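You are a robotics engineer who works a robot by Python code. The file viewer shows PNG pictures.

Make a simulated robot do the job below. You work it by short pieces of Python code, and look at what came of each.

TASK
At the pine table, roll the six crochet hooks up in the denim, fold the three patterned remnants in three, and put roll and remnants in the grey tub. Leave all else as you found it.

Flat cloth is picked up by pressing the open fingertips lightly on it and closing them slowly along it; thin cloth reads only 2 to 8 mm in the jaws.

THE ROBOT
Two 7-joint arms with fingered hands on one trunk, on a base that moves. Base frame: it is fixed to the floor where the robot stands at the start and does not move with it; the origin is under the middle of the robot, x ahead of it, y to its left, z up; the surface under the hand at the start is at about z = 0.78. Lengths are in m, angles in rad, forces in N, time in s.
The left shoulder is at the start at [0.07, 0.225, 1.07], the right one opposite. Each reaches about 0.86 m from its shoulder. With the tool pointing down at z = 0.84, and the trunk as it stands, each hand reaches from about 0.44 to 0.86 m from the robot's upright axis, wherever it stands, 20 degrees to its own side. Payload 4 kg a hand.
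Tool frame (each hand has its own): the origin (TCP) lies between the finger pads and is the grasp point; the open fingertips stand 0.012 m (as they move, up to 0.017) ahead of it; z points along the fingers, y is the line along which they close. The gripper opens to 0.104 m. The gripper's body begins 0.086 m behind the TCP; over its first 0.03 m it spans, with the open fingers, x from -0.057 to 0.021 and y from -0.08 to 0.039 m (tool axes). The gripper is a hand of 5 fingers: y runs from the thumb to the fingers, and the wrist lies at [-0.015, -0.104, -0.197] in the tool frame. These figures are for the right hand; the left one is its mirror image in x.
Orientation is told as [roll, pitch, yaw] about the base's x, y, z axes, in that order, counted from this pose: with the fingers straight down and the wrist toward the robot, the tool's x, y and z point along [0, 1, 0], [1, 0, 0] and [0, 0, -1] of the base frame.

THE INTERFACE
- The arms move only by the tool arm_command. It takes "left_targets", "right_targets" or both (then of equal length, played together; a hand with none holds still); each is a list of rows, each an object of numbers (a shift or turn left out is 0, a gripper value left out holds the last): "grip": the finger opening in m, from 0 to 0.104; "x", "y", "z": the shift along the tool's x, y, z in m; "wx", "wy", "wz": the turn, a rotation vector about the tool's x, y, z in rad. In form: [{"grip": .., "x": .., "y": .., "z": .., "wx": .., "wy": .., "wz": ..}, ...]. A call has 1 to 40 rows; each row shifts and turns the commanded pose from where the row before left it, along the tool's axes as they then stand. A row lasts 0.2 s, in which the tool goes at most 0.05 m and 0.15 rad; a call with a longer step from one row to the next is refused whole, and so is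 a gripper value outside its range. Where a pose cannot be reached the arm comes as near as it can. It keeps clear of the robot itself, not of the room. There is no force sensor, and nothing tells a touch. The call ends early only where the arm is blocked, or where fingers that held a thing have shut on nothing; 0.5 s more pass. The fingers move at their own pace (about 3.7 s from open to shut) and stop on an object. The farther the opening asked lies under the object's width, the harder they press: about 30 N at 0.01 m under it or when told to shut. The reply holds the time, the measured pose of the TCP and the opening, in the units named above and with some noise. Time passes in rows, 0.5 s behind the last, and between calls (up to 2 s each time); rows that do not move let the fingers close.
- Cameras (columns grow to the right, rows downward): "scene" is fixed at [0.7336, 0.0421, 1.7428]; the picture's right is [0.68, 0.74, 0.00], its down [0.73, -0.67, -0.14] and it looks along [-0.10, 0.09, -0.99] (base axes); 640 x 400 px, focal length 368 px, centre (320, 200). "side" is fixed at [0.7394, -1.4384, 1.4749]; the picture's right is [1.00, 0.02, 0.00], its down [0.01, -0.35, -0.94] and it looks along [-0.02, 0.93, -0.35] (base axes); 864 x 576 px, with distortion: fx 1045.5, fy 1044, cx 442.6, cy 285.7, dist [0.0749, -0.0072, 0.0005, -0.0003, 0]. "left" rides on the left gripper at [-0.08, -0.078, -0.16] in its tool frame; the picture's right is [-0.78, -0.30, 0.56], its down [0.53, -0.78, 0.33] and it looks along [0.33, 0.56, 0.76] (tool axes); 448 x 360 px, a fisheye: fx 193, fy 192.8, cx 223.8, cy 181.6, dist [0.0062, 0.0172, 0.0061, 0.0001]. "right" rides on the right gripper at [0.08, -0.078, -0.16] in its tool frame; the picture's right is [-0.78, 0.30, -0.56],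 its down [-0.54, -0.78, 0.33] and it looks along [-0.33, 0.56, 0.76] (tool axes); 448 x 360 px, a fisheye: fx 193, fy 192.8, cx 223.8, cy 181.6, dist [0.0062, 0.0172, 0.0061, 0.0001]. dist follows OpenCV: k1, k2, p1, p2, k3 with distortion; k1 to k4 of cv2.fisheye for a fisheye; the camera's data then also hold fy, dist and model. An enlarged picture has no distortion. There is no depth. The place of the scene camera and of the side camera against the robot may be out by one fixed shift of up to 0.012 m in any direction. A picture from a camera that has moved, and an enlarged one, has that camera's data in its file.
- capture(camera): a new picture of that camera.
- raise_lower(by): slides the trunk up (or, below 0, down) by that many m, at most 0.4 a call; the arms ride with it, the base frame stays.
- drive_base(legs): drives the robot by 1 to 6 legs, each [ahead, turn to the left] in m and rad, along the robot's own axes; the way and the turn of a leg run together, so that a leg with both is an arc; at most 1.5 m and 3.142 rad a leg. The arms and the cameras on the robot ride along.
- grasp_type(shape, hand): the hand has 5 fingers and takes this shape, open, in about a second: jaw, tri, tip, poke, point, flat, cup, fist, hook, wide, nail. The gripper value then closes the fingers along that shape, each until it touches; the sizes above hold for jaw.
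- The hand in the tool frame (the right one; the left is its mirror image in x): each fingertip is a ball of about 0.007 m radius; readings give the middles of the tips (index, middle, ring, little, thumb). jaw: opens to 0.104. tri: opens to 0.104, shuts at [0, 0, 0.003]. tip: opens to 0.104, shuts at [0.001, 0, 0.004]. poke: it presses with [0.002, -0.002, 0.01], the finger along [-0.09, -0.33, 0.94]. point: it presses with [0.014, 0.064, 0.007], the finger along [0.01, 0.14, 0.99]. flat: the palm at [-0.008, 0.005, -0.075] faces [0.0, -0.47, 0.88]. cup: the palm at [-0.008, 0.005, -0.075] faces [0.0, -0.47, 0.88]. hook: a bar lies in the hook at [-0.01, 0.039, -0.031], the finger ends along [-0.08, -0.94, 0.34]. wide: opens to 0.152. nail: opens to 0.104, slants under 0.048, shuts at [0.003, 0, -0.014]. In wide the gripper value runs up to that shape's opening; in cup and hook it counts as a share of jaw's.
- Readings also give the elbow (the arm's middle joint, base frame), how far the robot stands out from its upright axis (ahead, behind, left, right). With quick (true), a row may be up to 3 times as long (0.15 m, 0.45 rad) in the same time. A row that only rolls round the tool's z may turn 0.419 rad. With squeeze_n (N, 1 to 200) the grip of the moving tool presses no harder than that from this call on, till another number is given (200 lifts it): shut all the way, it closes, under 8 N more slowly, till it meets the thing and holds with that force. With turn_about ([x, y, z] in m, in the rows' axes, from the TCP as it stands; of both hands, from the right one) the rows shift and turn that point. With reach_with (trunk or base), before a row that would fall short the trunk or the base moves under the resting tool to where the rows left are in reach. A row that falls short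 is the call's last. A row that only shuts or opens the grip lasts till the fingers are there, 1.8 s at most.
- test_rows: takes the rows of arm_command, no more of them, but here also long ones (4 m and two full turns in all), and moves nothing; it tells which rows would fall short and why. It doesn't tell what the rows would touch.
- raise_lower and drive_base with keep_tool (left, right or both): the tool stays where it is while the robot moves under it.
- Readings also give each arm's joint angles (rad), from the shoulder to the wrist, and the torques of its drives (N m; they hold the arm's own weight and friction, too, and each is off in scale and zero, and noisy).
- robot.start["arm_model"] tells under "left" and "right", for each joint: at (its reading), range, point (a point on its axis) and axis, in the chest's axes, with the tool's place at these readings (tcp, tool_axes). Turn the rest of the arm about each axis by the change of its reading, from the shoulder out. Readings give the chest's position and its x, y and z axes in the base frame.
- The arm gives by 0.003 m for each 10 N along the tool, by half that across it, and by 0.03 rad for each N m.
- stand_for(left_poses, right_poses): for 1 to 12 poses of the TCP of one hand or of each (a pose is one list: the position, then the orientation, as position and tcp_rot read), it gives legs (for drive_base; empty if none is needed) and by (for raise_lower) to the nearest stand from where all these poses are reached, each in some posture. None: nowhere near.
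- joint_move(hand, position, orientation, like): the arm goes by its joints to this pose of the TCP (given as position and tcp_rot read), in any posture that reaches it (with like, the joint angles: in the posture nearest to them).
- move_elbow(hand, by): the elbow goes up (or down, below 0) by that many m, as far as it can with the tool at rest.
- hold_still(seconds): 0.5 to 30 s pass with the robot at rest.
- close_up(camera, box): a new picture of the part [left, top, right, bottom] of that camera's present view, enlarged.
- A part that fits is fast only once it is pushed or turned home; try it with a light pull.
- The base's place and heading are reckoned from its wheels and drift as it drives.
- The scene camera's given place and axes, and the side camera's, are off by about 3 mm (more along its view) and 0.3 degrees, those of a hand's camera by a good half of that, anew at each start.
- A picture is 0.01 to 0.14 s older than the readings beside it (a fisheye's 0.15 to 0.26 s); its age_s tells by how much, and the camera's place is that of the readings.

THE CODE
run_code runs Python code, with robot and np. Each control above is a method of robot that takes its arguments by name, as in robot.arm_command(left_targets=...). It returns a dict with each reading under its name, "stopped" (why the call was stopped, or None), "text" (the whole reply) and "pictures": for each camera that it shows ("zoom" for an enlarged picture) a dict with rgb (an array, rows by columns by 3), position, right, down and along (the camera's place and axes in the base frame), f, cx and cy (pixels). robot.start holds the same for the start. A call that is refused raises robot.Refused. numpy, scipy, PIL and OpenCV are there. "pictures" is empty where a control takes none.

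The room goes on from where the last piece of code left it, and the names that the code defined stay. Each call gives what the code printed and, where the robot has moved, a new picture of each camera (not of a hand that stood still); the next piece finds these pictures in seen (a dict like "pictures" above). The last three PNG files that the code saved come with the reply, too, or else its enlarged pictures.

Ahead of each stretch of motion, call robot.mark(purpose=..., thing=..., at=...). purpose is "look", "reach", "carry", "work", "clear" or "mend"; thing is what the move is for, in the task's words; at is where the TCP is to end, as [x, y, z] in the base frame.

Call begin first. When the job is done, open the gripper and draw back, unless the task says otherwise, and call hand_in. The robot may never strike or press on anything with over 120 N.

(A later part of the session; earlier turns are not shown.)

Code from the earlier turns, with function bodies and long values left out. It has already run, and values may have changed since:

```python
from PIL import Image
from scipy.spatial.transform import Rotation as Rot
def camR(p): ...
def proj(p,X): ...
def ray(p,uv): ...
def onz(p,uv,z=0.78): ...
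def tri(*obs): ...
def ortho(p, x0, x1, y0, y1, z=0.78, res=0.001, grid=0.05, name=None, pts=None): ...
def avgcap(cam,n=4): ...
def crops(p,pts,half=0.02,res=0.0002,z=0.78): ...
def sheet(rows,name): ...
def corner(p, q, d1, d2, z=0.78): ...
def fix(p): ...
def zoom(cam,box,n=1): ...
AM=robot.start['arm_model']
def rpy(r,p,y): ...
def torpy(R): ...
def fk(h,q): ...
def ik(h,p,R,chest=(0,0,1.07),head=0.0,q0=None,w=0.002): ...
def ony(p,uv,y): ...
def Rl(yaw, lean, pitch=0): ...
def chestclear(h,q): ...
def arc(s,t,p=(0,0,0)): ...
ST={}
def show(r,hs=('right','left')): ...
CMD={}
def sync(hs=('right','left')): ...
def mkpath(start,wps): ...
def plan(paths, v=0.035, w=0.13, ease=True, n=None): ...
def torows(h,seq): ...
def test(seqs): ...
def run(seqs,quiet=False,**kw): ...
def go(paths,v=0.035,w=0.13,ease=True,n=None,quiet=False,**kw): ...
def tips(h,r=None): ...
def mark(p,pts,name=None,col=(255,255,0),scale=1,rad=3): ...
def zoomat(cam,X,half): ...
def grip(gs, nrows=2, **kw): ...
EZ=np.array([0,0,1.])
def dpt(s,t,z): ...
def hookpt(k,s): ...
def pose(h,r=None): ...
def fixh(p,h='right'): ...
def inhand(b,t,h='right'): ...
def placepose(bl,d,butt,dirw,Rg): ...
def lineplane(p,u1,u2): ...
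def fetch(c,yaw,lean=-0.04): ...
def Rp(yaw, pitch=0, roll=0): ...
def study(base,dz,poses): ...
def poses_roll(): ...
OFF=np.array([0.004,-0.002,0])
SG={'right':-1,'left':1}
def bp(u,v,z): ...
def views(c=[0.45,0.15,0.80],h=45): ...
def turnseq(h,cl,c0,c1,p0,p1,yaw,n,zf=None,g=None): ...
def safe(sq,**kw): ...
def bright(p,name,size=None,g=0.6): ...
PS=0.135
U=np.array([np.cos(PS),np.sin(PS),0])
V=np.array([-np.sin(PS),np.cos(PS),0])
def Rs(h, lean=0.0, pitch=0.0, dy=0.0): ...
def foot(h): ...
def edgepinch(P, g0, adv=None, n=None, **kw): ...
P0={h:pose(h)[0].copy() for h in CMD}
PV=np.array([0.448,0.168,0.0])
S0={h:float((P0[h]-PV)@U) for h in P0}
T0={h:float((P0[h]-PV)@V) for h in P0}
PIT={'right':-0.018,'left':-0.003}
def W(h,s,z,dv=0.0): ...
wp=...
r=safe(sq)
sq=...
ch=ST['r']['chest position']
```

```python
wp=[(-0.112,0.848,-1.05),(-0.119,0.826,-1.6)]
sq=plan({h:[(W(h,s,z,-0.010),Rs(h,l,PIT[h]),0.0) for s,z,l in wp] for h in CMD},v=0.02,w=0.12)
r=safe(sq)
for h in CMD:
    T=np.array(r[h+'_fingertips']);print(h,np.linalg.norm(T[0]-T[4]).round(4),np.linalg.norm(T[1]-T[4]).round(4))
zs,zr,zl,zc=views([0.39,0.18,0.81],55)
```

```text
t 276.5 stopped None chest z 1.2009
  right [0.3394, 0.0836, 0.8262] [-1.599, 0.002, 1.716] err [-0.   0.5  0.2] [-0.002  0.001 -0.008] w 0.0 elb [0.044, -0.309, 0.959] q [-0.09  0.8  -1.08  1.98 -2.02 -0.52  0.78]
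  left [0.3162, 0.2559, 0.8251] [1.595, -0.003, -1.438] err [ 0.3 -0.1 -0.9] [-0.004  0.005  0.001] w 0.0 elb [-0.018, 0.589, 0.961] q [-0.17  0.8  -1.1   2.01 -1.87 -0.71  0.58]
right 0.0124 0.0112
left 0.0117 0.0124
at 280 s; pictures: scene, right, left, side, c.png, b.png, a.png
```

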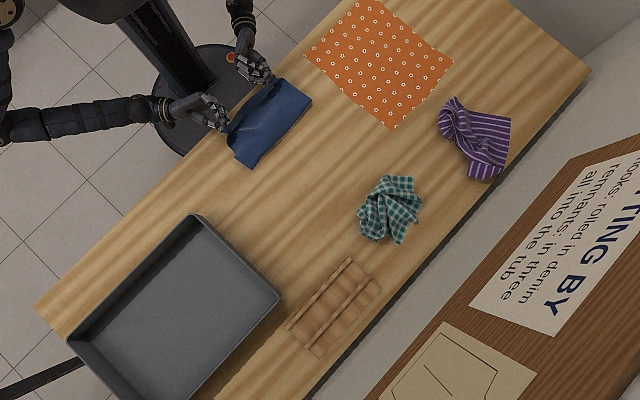

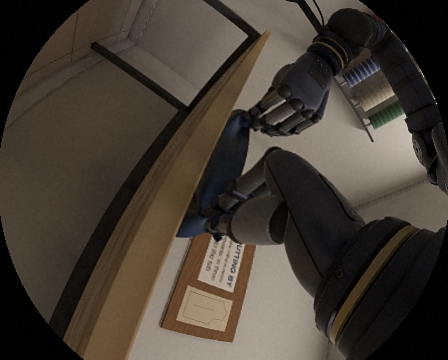

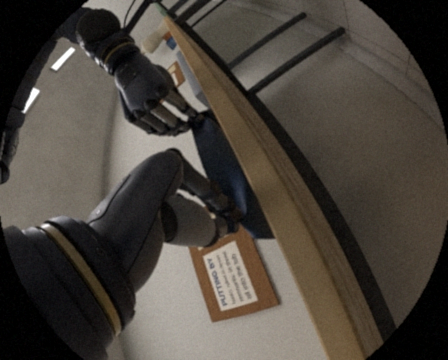

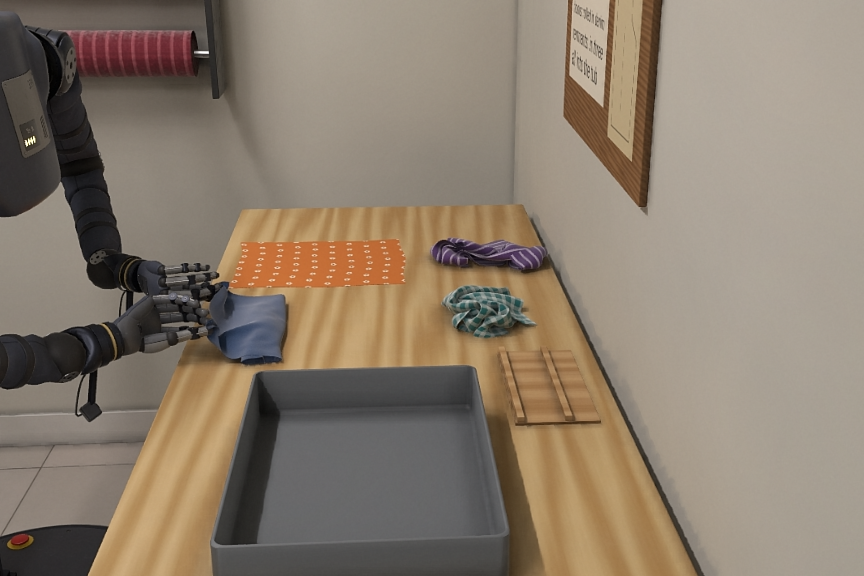

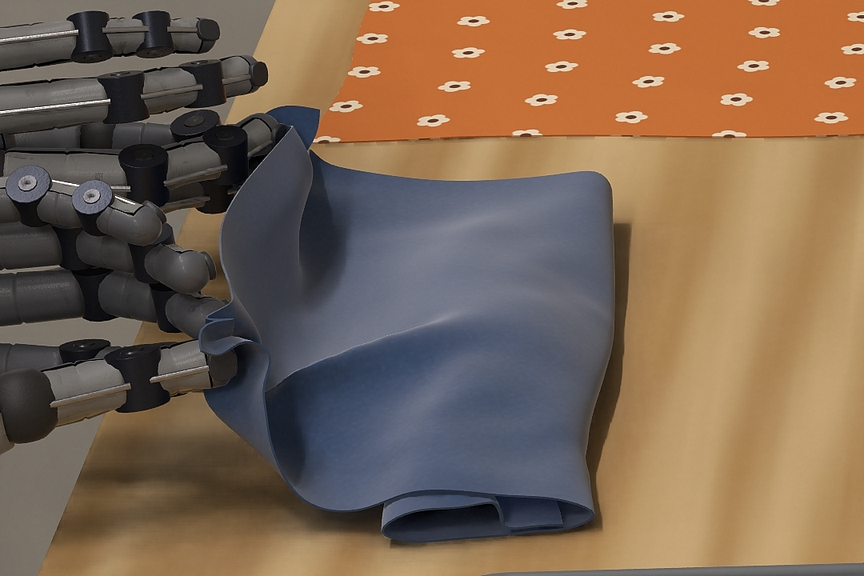

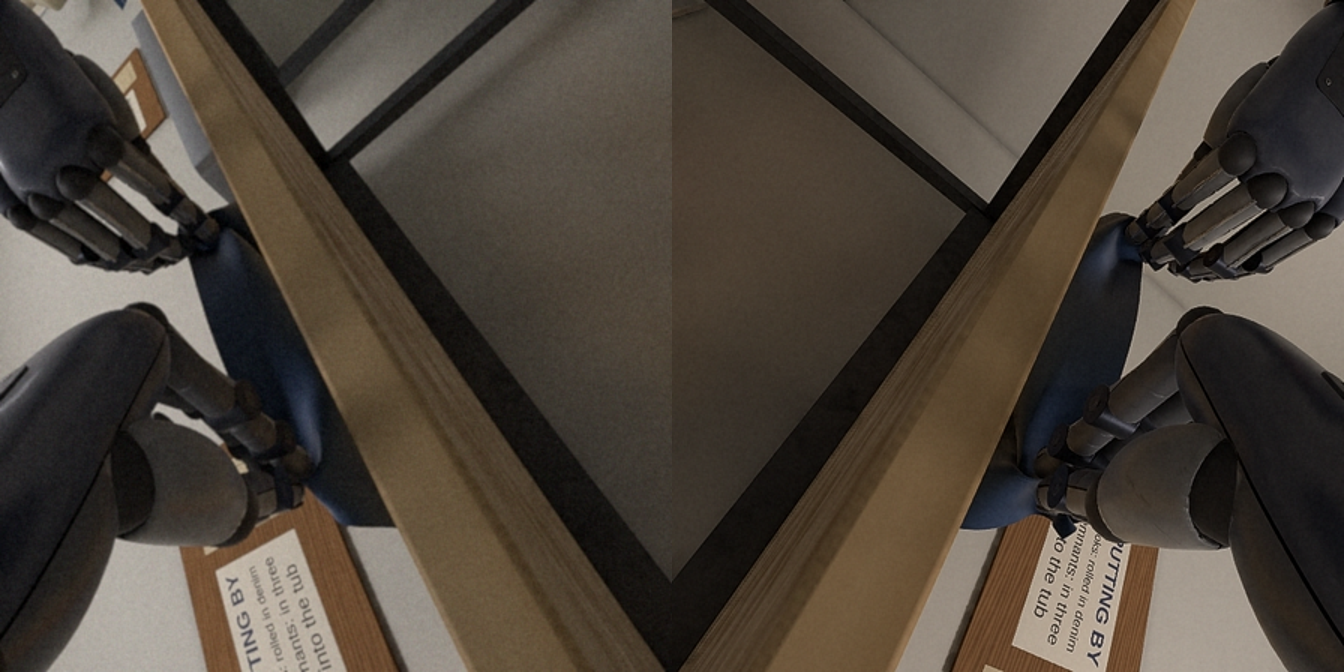

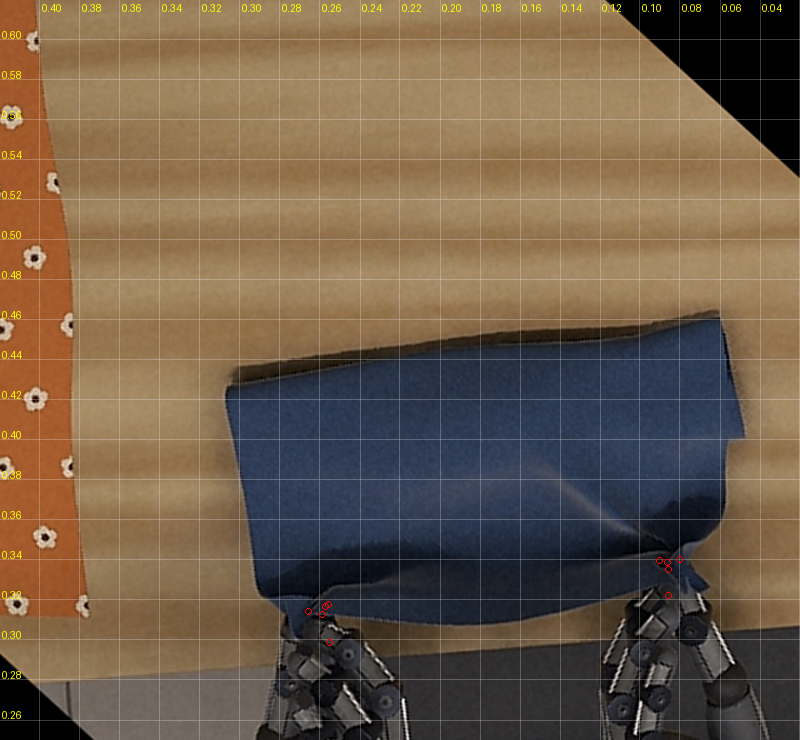

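```python
robot.mark(purpose='clear',thing='denim',at=[0.30,0.17,0.84])
seq={}
for h in CMD:
    R_=Rs(h,-1.6,PIT[h])
    seq[h]=[(W(h,-0.123,0.822,-0.010),R_,0.0),(W(h,-0.127,0.818,-0.010),R_,0.0),(W(h,-0.128,0.817,-0.010),R_,0.028)]
    for i,(s,z) in enumerate([(-0.128,0.817),(-0.129,0.817),(-0.132,0.817),(-0.139,0.818),(-0.150,0.821),(-0.163,0.828),(-0.172,0.838)]):
        seq[h].append((W(h,s,z,-0.010),R_,0.028))
r=safe(seq)
zs,zr,zl,zc=views([0.39,0.18,0.81],55)
```

```text
t 283.0 stopped None chest z 1.2009
  right [0.2872, 0.0767, 0.838] [-1.599, 0.002, 1.716] err [0.3 0.7 0. ] [-0.002  0.001 -0.008] w 0.0299 elb [0.018, -0.324, 0.975] q [-0.21  0.86 -1.11  2.08 -2.04 -0.6   0.69]
  left [0.2642, 0.249, 0.8373] [1.595, -0.003, -1.44] err [ 0.8  0.1 -0.7] [-0.004  0.005 -0.001] w 0.029 elb [-0.043, 0.594, 0.972] q [-0.27  0.83 -1.15  2.09 -1.92 -0.79  0.52]
at 283 s; pictures: scene, right, left, side, c.png, b.png, a.png
```

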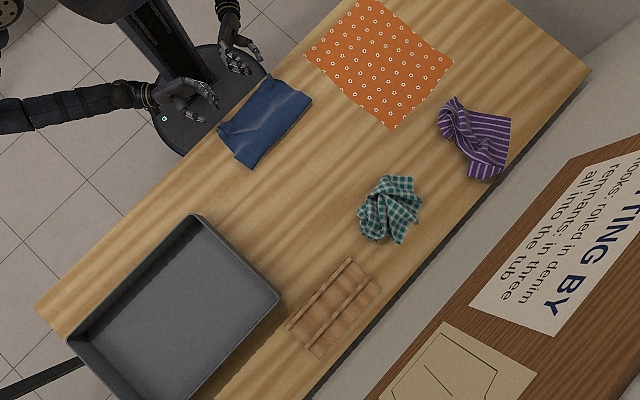

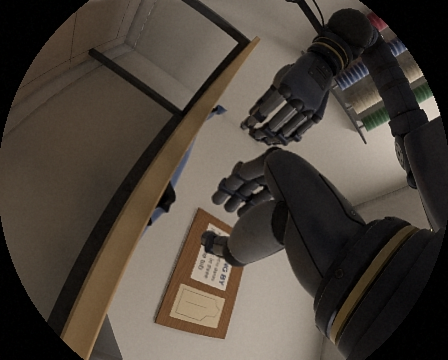

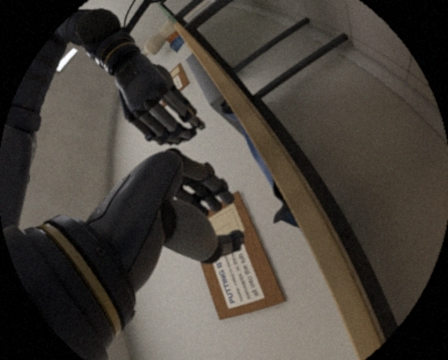

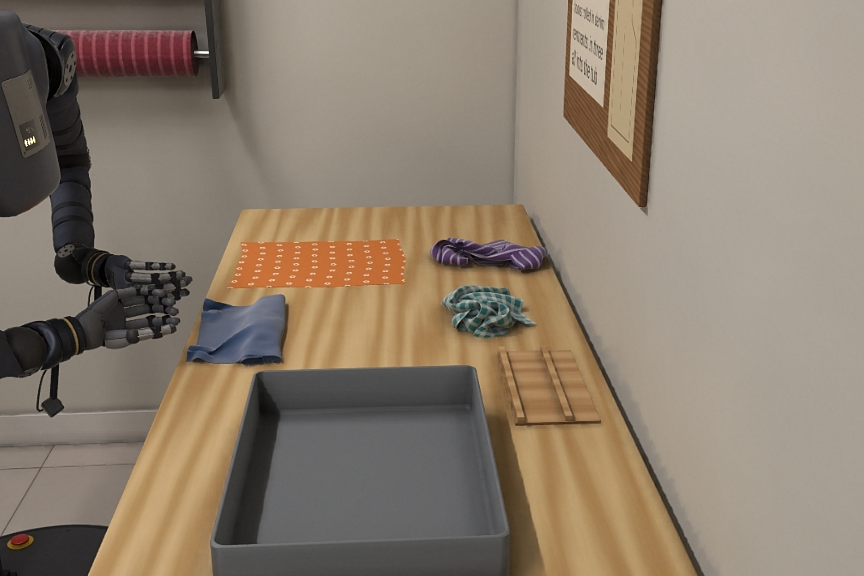

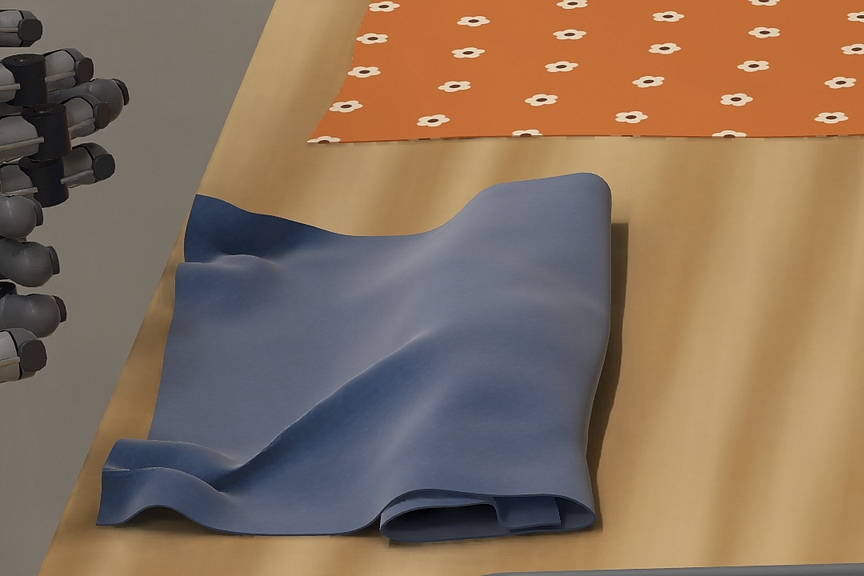

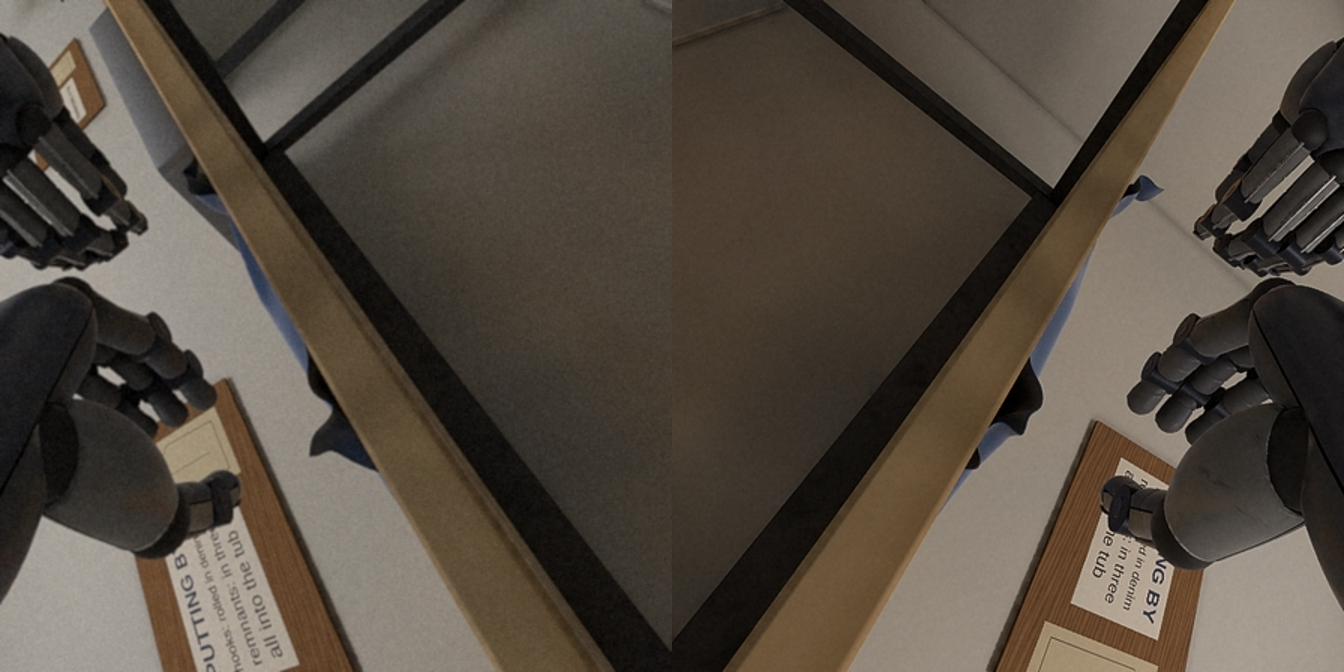

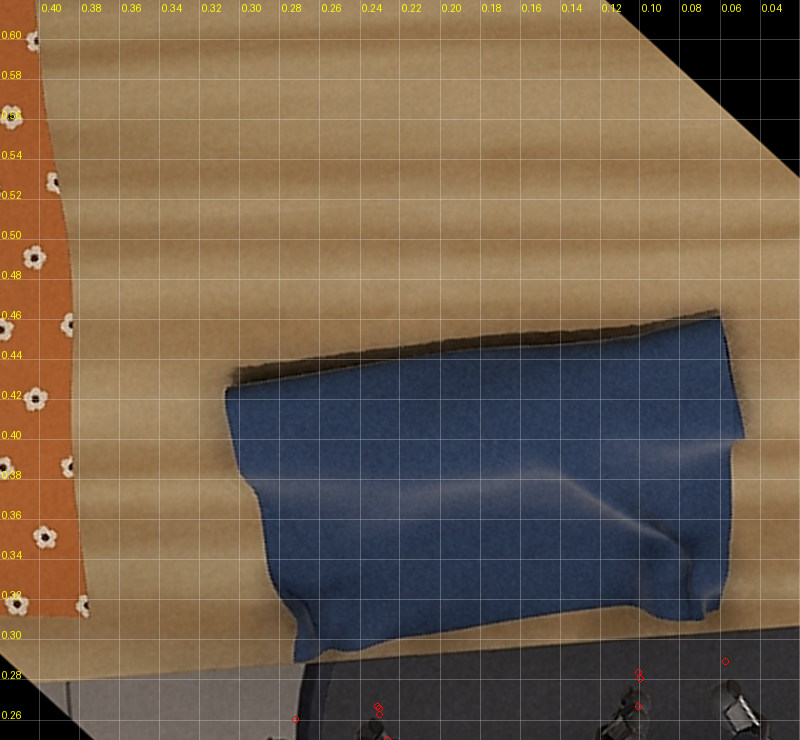

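```python
zc=zoomat('scene',[0.39,0.18,0.80],45);Image.fromarray(zc['rgb']).save('a.png')
zs=zoomat('side',[0.41,0.17,0.80],32)
C=np.array([0.416,0.172,0.0])
pts=[C+U*s+EZ*z for s,z in[(-0.031,0.795),(0.031,0.795),(0,0.812),(-0.039,0.785),(0.039,0.785)]]
mark(zs,pts,'b.png');mark(zc,pts,'a.png')
RG=Rp(PS,0)
Cg=C+OFF
def slerp(A,B,t): return A@Rot.from_rotvec(t*Rot.from_matrix(A.T@B).as_rotvec()).as_matrix()
Rr,Rlf=CMD['right'][1],CMD['left'][1];RL0=Rs('left',0,0)
paths={'right':[(np.array([0.305,0.085,0.885]),slerp(Rr,RG,0.35),0.078),(np.array([0.385,0.14,0.895]),slerp(Rr,RG,0.75),0.078),(Cg+EZ*0.85,RG,0.078)],
       'left':[(np.array([0.285,0.30,0.89]),slerp(Rlf,RL0,0.35),0.04),(np.array([0.36,0.38,0.925]),slerp(Rlf,RL0,0.75),0.04),(np.array([0.41,0.41,0.93]),RL0,0.04)]}
sq=plan(paths,v=0.035,w=0.14)
print(len(sq['right']),test(sq)[:300])
for i in range(0,len(sq['right']),2):
    p,R_,_=sq['right'][i];pl,Rl_,_=sq['left'][i]
    print((p+R_@[0.08,-0.078,-0.16]).round(3),(pl+Rl_@[-0.08,-0.078,-0.16]).round(3),p.round(3),pl.round(3))
```

```text
17 left hand would fall short: row 6, 7, 8, 9, 10, 11, 12, 13, 14, 15, 16, 17 (row 6: joint 4 at its end (1 is at the shoulder); short by 0.014 m and 0.105 rad; another posture of the arm reaches the last pose; with reach_with the robot looks for a place from which the rows are in reach)
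right hand wou
[ 0.136 -0.017  0.762] [0.093 0.309 0.767] [0.287 0.076 0.844] [0.264 0.253 0.843]
[0.116 0.02  0.802] [0.087 0.324 0.821] [0.291 0.078 0.865] [0.269 0.27  0.864]
[0.109 0.058 0.844] [0.091 0.342 0.874] [0.3   0.082 0.88 ] [0.279 0.289 0.882]
[0.117 0.096 0.884] [0.106 0.364 0.924] [0.312 0.089 0.887] [0.292 0.31  0.896]
[0.147 0.14  0.925] [0.137 0.392 0.972] [0.336 0.105 0.892] [0.313 0.337 0.91 ]
[0.193 0.181 0.965] [0.18  0.421 1.015] [0.366 0.126 0.894] [0.34  0.364 0.92 ]
[0.242 0.212 1.001] [0.227 0.444 1.049] [0.39  0.144 0.894] [0.366 0.385 0.926]
[0.292 0.231 1.013] [0.278 0.464 1.075] [0.408 0.159 0.874] [0.391 0.4   0.929]
[0.332 0.239 1.01 ] [0.32  0.477 1.09 ] [0.42 0.17 0.85] [0.41 0.41 0.93]
at 283 s; pictures: scene, side, b.png, a.png
```

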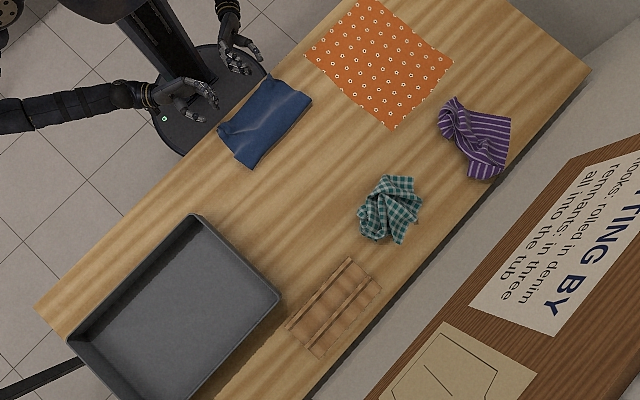

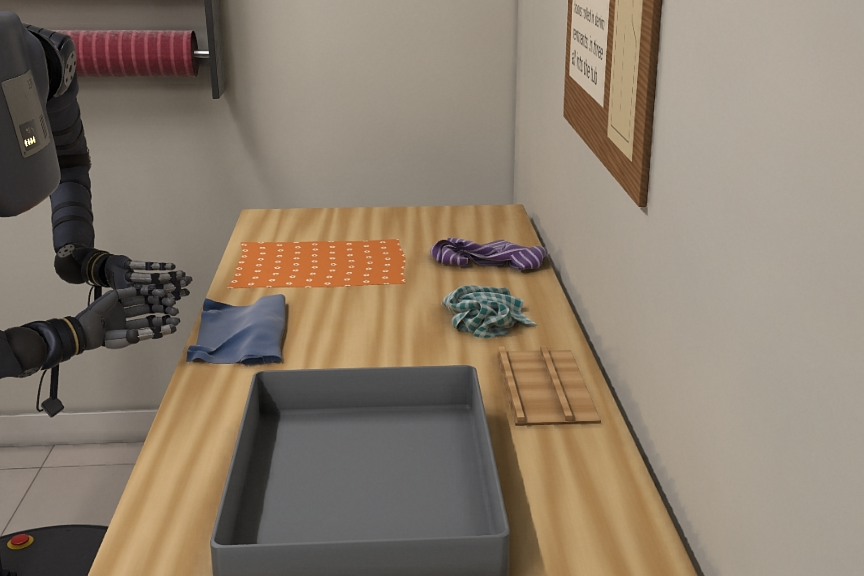

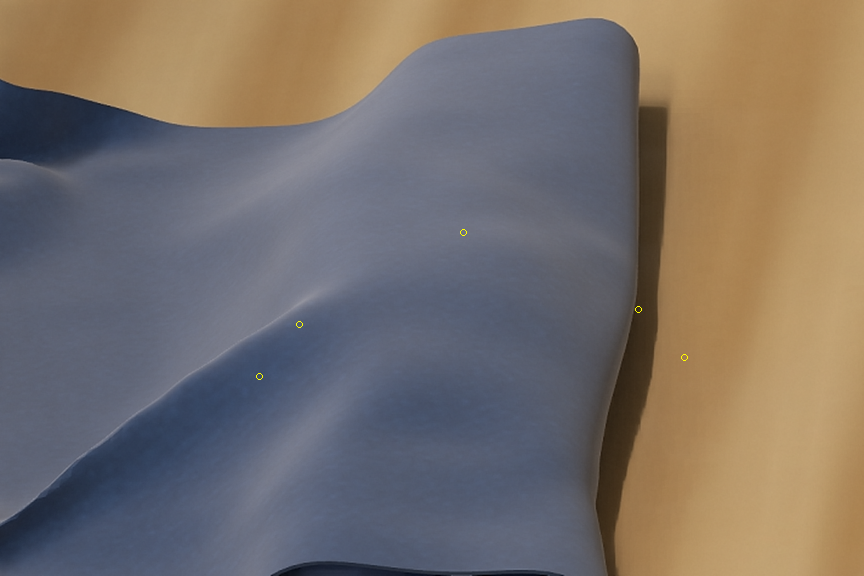

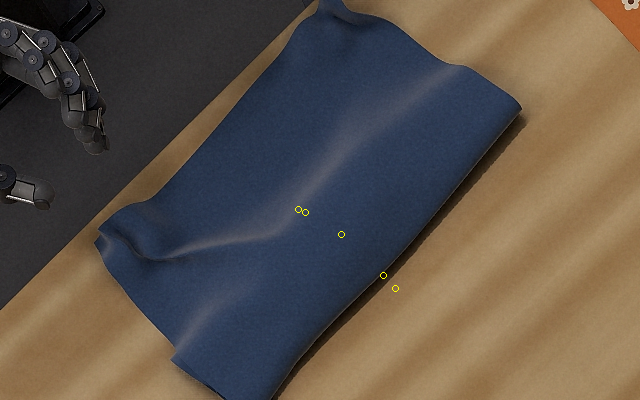

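```python
paths={'right':[(np.array([0.355,0.06,0.865]),slerp(Rr,RG,0.27),0.078),(np.array([0.425,0.11,0.872]),slerp(Rr,RG,0.65),0.078),(Cg+EZ*0.845,RG,0.078)],
       'left':[(np.array([0.345,0.30,0.865]),slerp(Rlf,RL0,0.27),0.04),(np.array([0.42,0.38,0.885]),slerp(Rlf,RL0,0.65),0.04),(np.array([0.45,0.42,0.90]),RL0,0.04)]}
sq=plan(paths,v=0.035,w=0.14)
print(len(sq['right']),test(sq)[:700])
for i in range(0,len(sq['right']),2):
    p,R_,_=sq['right'][i];pl,Rl_,_=sq['left'][i]
    print((p+R_@[0.08,-0.078,-0.16]).round(3),(pl+Rl_@[-0.08,-0.078,-0.16]).round(3),p.round(3),pl.round(3))
```

```text
17 every row is in reach
left fingertips at the last pose, as now bent (base frame): [[0.448, 0.399, 0.895], [0.465, 0.401, 0.895], [0.48, 0.403, 0.898], [0.497, 0.403, 0.911], [0.448, 0.442, 0.896]]
right fingertips at the last pose, as now bent (base frame): [[0.442, 0.179, 0.841], [0.443, 0.162, 0.841], [0.445, 0.146, 0.844], [0.45, 0.131, 0.857], [0.399, 0.167, 0.842]]
[ 0.144 -0.021  0.761] [0.104 0.311 0.765] [0.296 0.072 0.842] [0.274 0.255 0.842]
[0.153 0.004 0.795] [0.132 0.332 0.812] [0.329 0.062 0.857] [0.314 0.278 0.855]
[0.167 0.036 0.829] [0.16  0.356 0.858] [0.357 0.06  0.865] [0.348 0.302 0.866]
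[0.193 0.077 0.866] [0.191 0.384 0.901] [0.388 0.07  0.869] [0.377 0.33  0.873]
[0.225 0.125 0.905] [0.226 0.413 0.942] [0.414 0.09  0.871] [0.402 0.358 0.88 ]
[0.252 0.166 0.943] [0.26  0.438 0.98 ] [0.425 0.111 0.872] [0.421 0.381 0.885]
[0.277 0.199 0.975] [0.295 0.458 1.014] [0.425 0.131 0.867] [0.435 0.398 0.891]
[0.307 0.224 0.996] [0.333 0.476 1.043] [0.423 0.153 0.856] [0.445 0.412 0.896]
[0.332 0.239 1.005] [0.36  0.487 1.06 ] [0.42  0.17  0.845] [0.45 0.42 0.9 ]
at 283 s; pictures: scene, side
```

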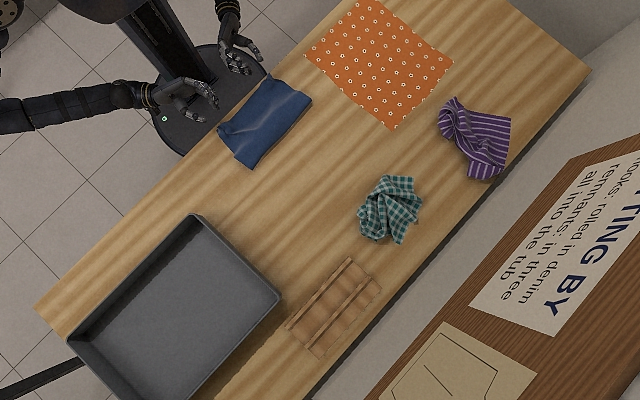

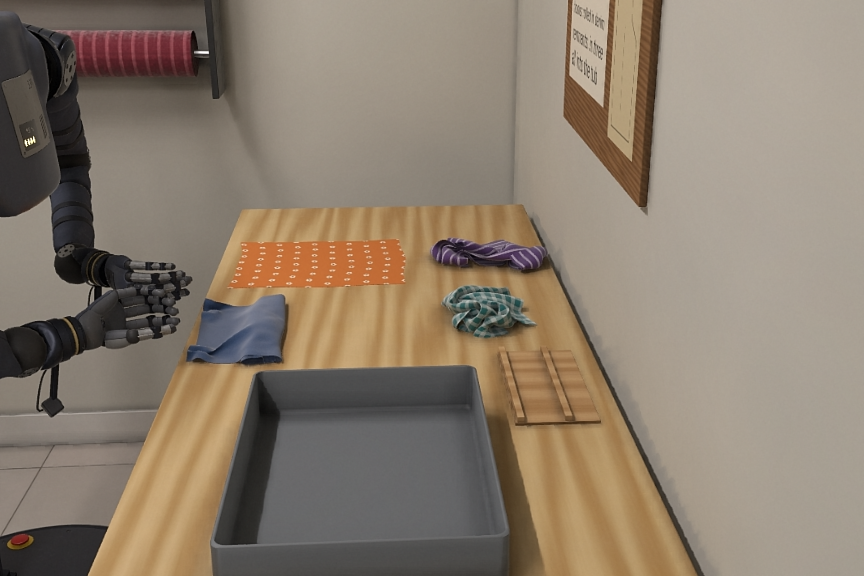

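```python
robot.mark(purpose='reach',thing='denim roll',at=(Cg+EZ*0.795).tolist())
r=safe(sq)
zs,zr,zl,zc=views([0.41,0.17,0.81],45)
mark(fixh(zr),np.r_[foot('right'),tips('right')],'b.png',scale=2)
mark(zs,np.r_[foot('right'),tips('right')]-OFF,'c.png')
```

```text
t 286.9 stopped None chest z 1.2006
  right [0.4206, 0.1702, 0.8454] [-0.002, -0.002, 0.129] err [0.6 0.2 0.4] [-0.002 -0.002 -0.006] w 0.0768 elb [0.161, -0.078, 0.891] q [ 0.31  0.04 -0.79  1.97 -0.17 -1.66  0.68]
  left [0.4508, 0.4201, 0.8988] [-0.004, -0.004, -1.44] err [ 0.8  0.1 -1.2] [-0.004  0.003 -0.004] w 0.04 elb [0.172, 0.653, 1.135] q [ 1.16  1.07 -1.33  1.62  1.95 -1.12 -1.12]
at 287 s; pictures: scene, right, left, side, a.png, b.png, c.png
```

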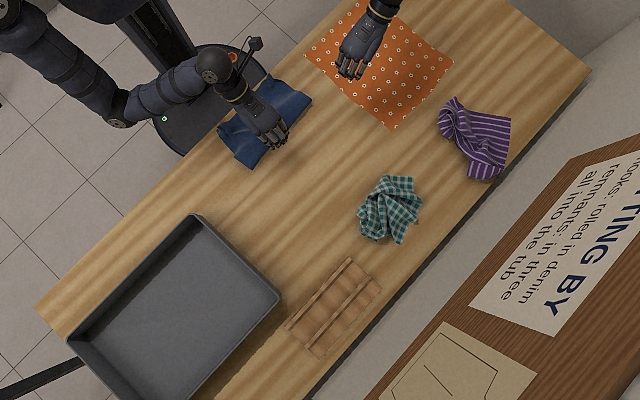

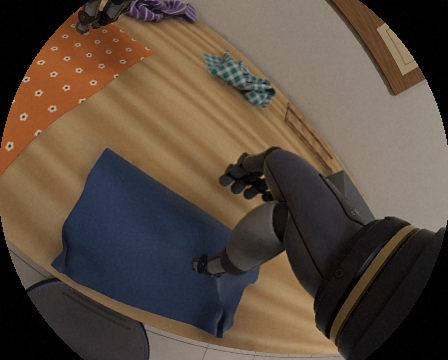

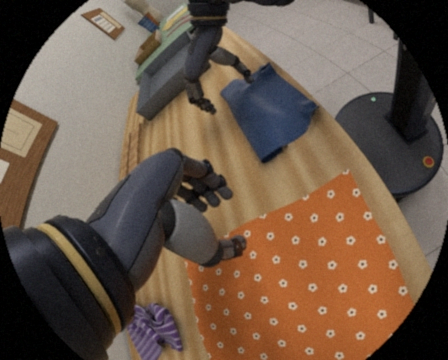

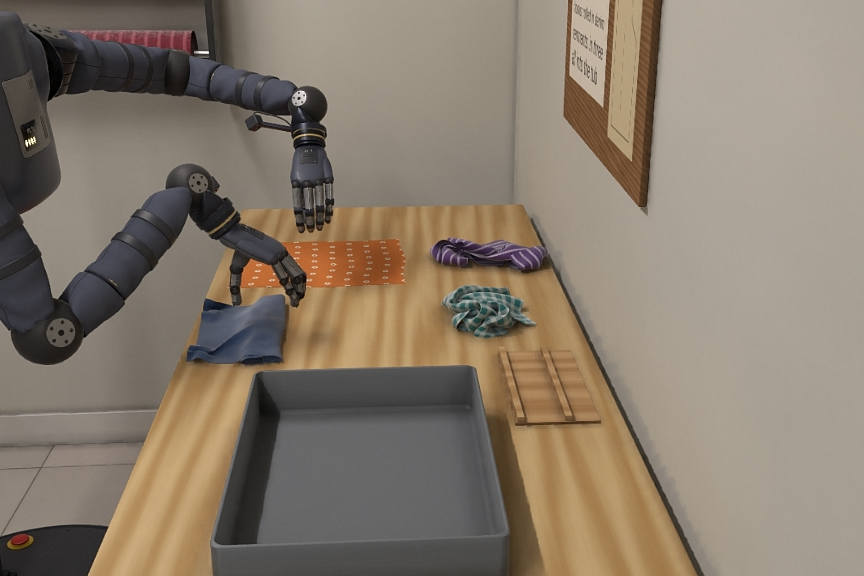

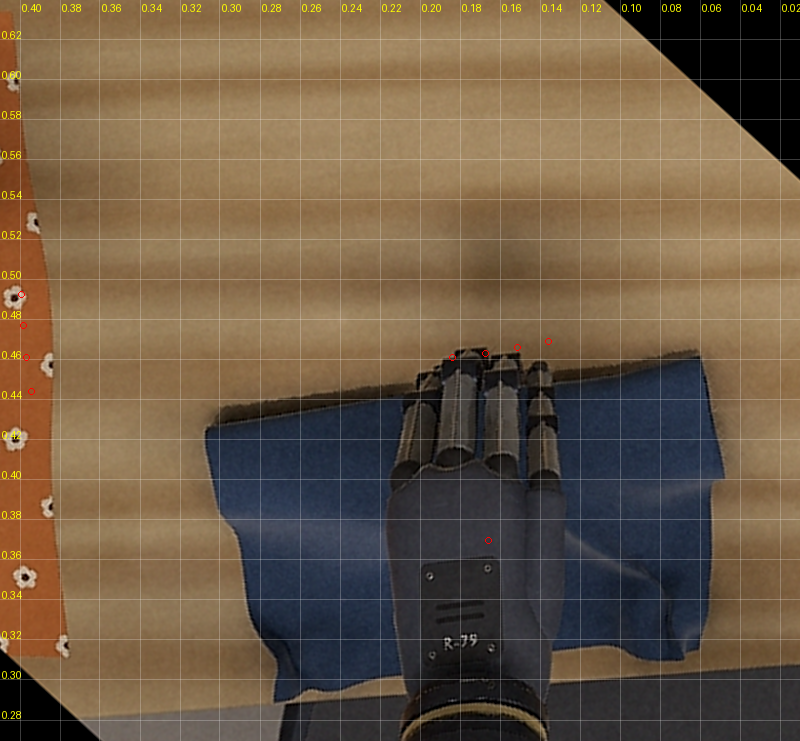

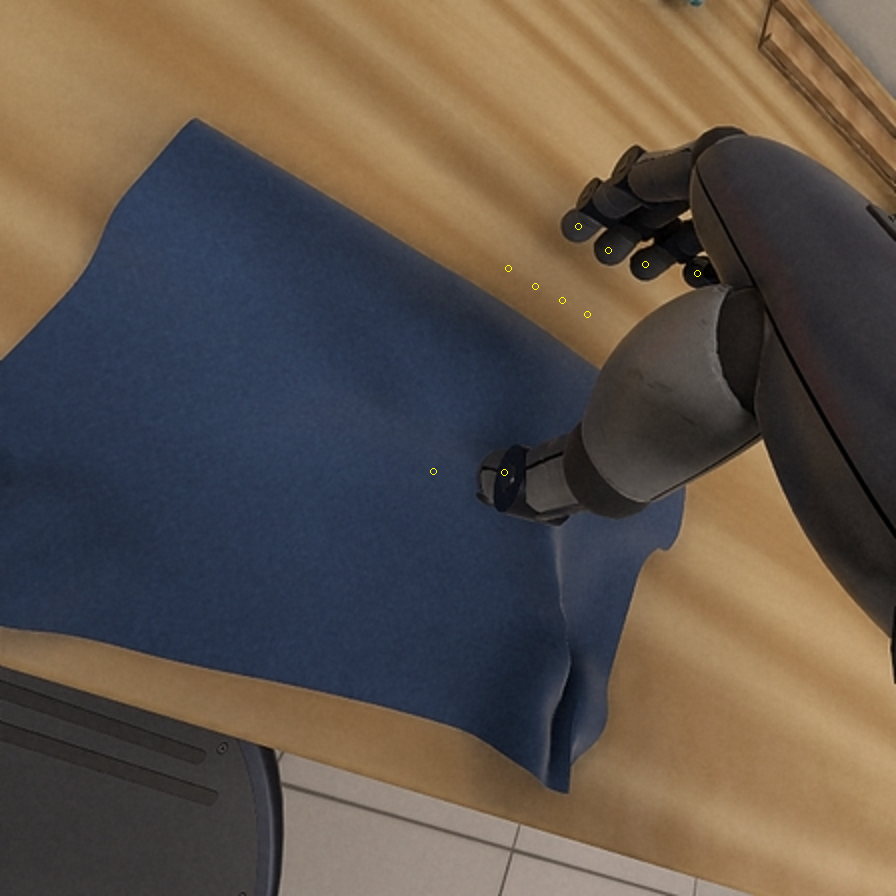

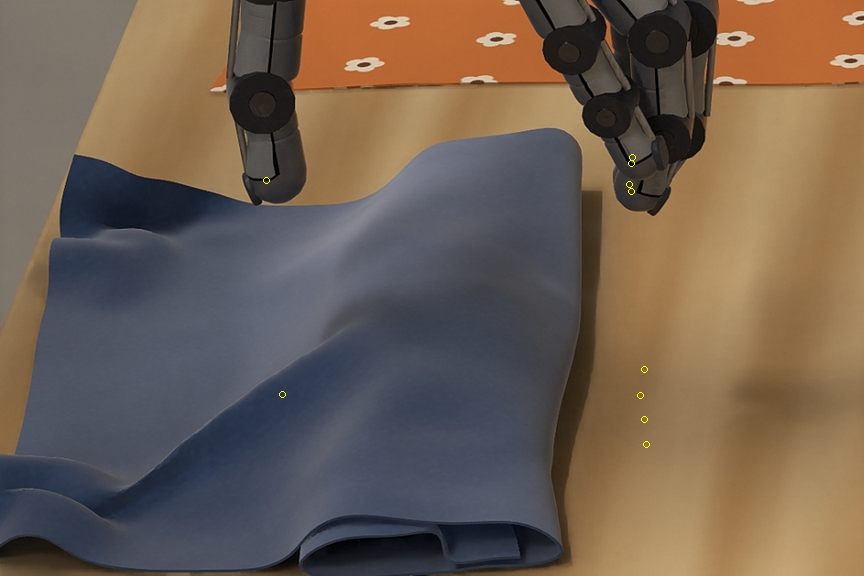

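```python
G0=Cg-U*0.003
r=safe(plan({'right':[(G0+EZ*0.815,RG,0.078),(G0+EZ*0.795,RG,0.078)]},v=[0.015,0.008]))
r=grip({'right':0.034},2,squeeze_n=4)
zs,zr,zl,zc=views([0.41,0.17,0.81],45)
```

```text
t 288.5 stopped None chest z 1.2006
  right [0.4179, 0.1702, 0.7947] [-0.002, -0.003, 0.131] err [ 0.9  0.6 -0.3] [-0.002 -0.003 -0.004] w 0.0768 elb [0.153, -0.102, 0.888] q [ 0.29  0.11 -0.86  1.88 -0.17 -1.52  0.78]
t 289.9 right w 0.0429 err [0.8 0.5 0.3] stopped None tips [[0.0059, 0.0268, 0.0042], [-0.0104, 0.0262, 0.0037], [-0.0275, 0.0236, 0.0007], [-0.0431, 0.0229, -0.012], [0.0002, -0.0336, 0.0037]]
at 290 s; pictures: scene, right, side, c.png, b.png, a.png
```

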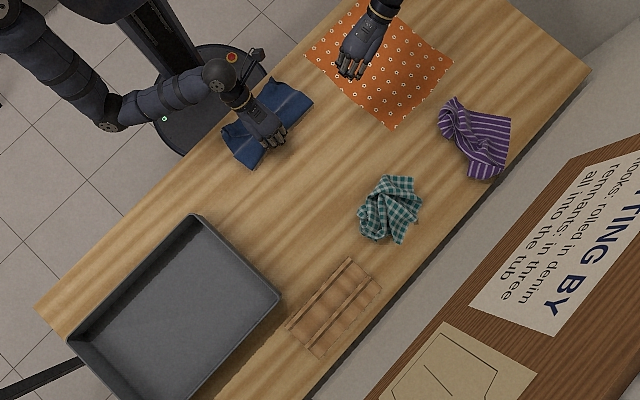

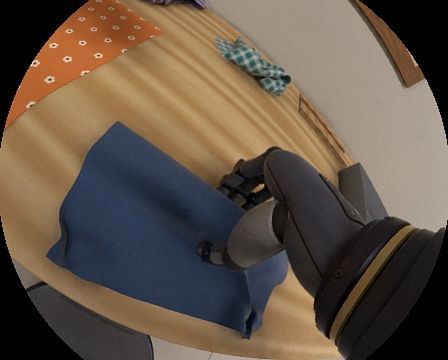

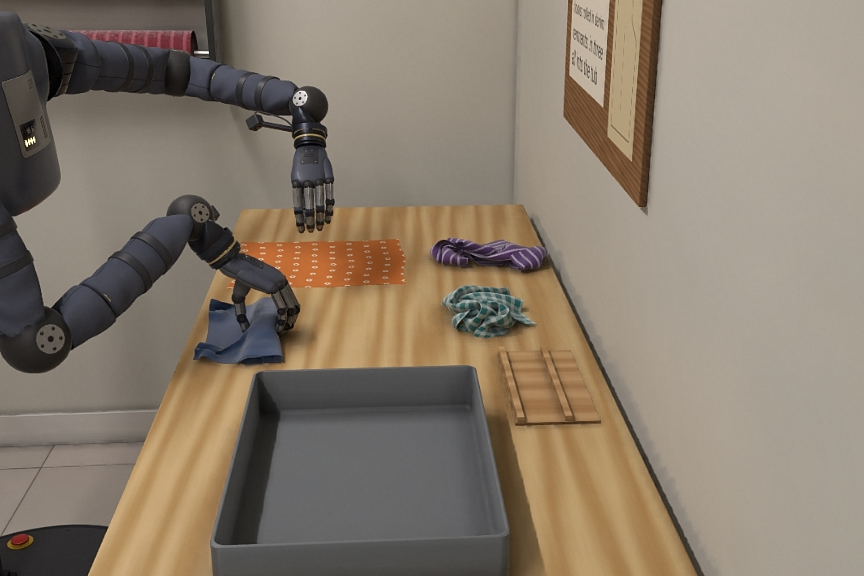

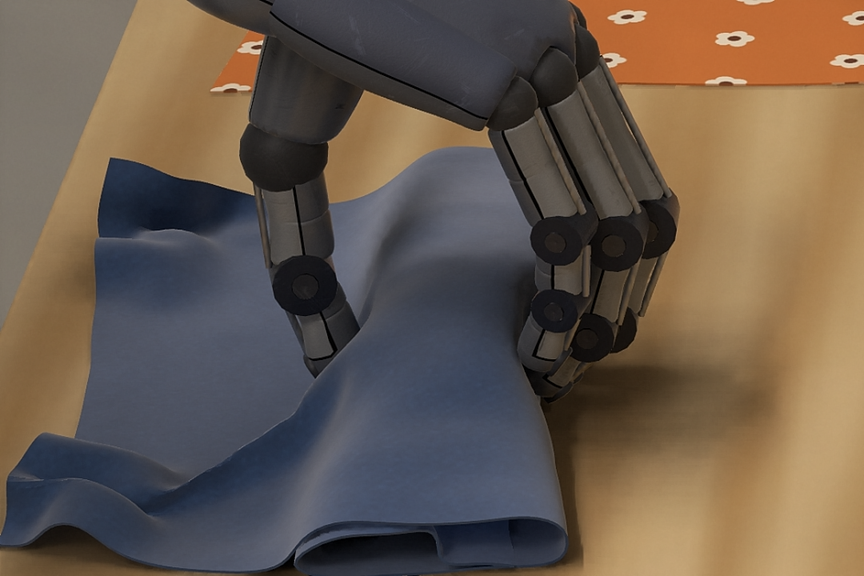

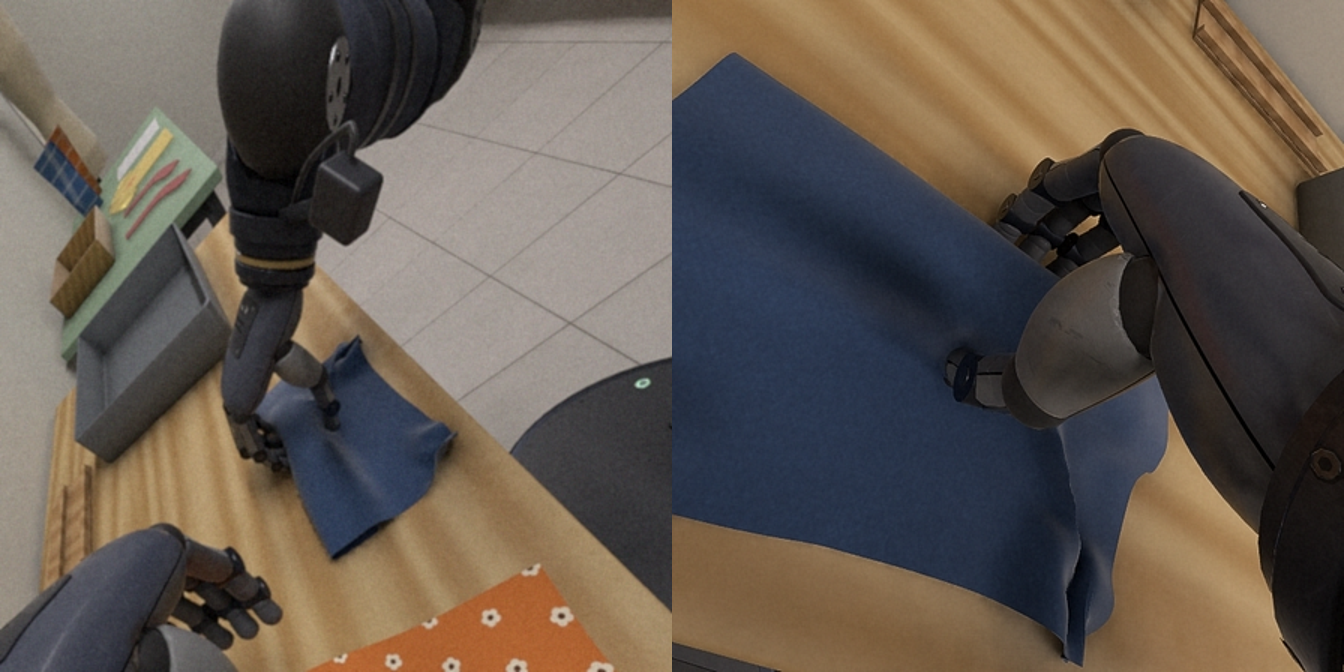

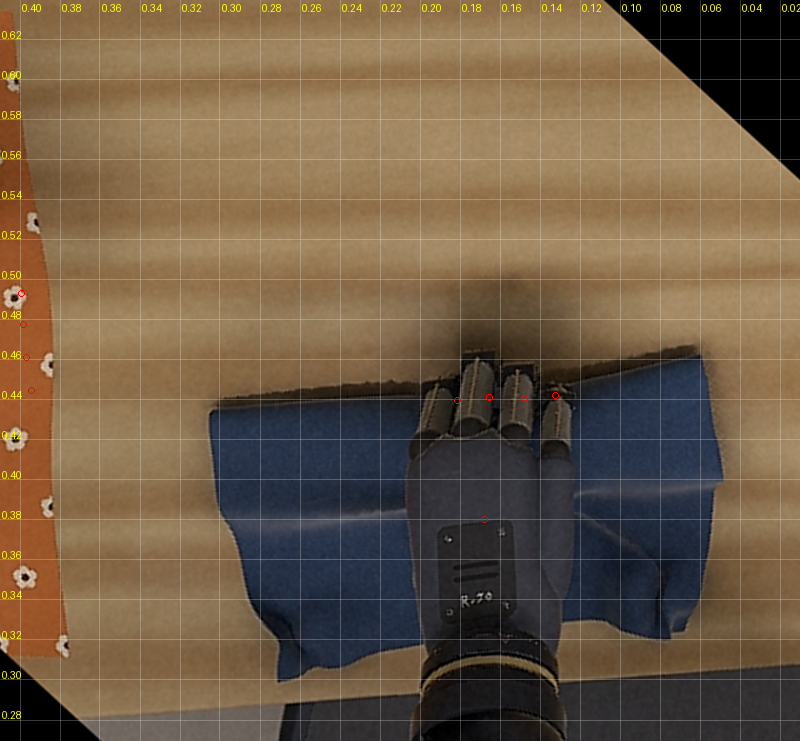

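```python
robot.mark(purpose='work',thing='denim roll',at=(G0+EZ*0.80).tolist())
seq={'right':[(G0+EZ*z,RG,0.030) for z in [0.795,0.796,0.799,0.803,0.808,0.814,0.820,0.825]]}
r=safe(seq)
print(r['right_fingertips'])
zs,zr,zl,zc=views([0.41,0.17,0.81],45)
```

```text
t 292.4 stopped stopped in row 8 (right hand): the held thing left the tool; the commanded pose is now the measured one chest z 1.2006
  right [0.4178, 0.1701, 0.8248] [-0.002, -0.003, 0.131] err [ 0.8  0.5 -0.2] [-0.002 -0.003 -0.004] w 0.0281 elb [0.162, -0.095, 0.891] q [ 0.32  0.09 -0.84  1.94 -0.15 -1.61  0.75]
Traceback (most recent call last):
  File "code91", line 3, in <module>
    r=safe(seq)
  File "code70", line 5, in safe
    return run(sq,**kw)
  File "code11", line 64, in run
    if r['stopped']: sync(list(seqs));raise RuntimeError('stopped: '+str(r['stopped']))
                                      ^^^^^^^^^^^^^^^^^^^^^^^^^^^^^^^^^^^^^^^^^^^^^^^^^
RuntimeError: stopped: stopped in row 8 (right hand): the held thing left the tool; the commanded pose is now the measured one
at 292 s; pictures: scene, right, side
```

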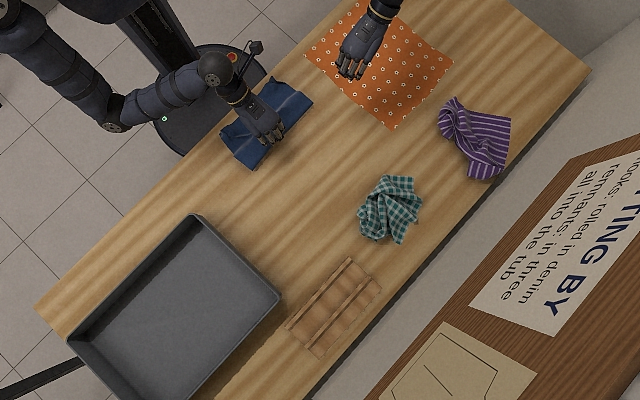

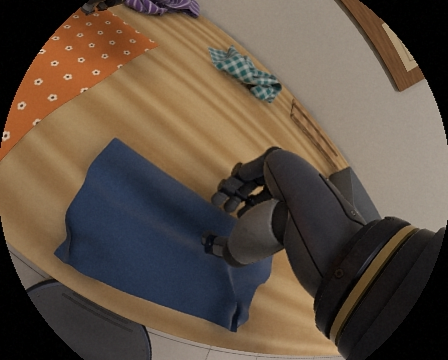

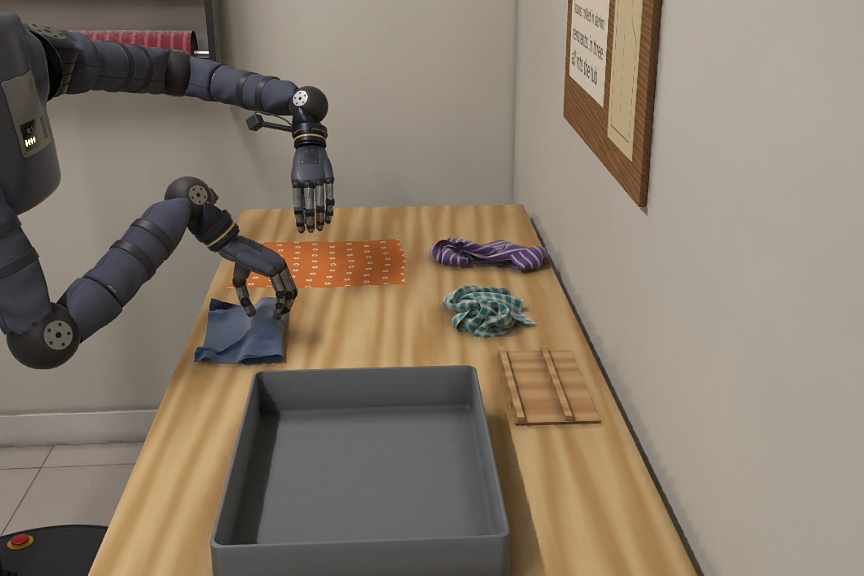

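```python
print(ST['r']['right_fingertips'],ST['r']['right_width'])
zs,zr,zl,zc=views([0.41,0.17,0.81],45)
```

```text
[[0.0055, 0.0212, 0.0042], [-0.01, 0.0204, 0.0045], [-0.0265, 0.0223, -0.0008], [-0.0413, 0.0238, -0.012], [0.0005, -0.0227, 0.0032]] 0.0281
at 292 s; pictures: c.png, b.png, a.png
```

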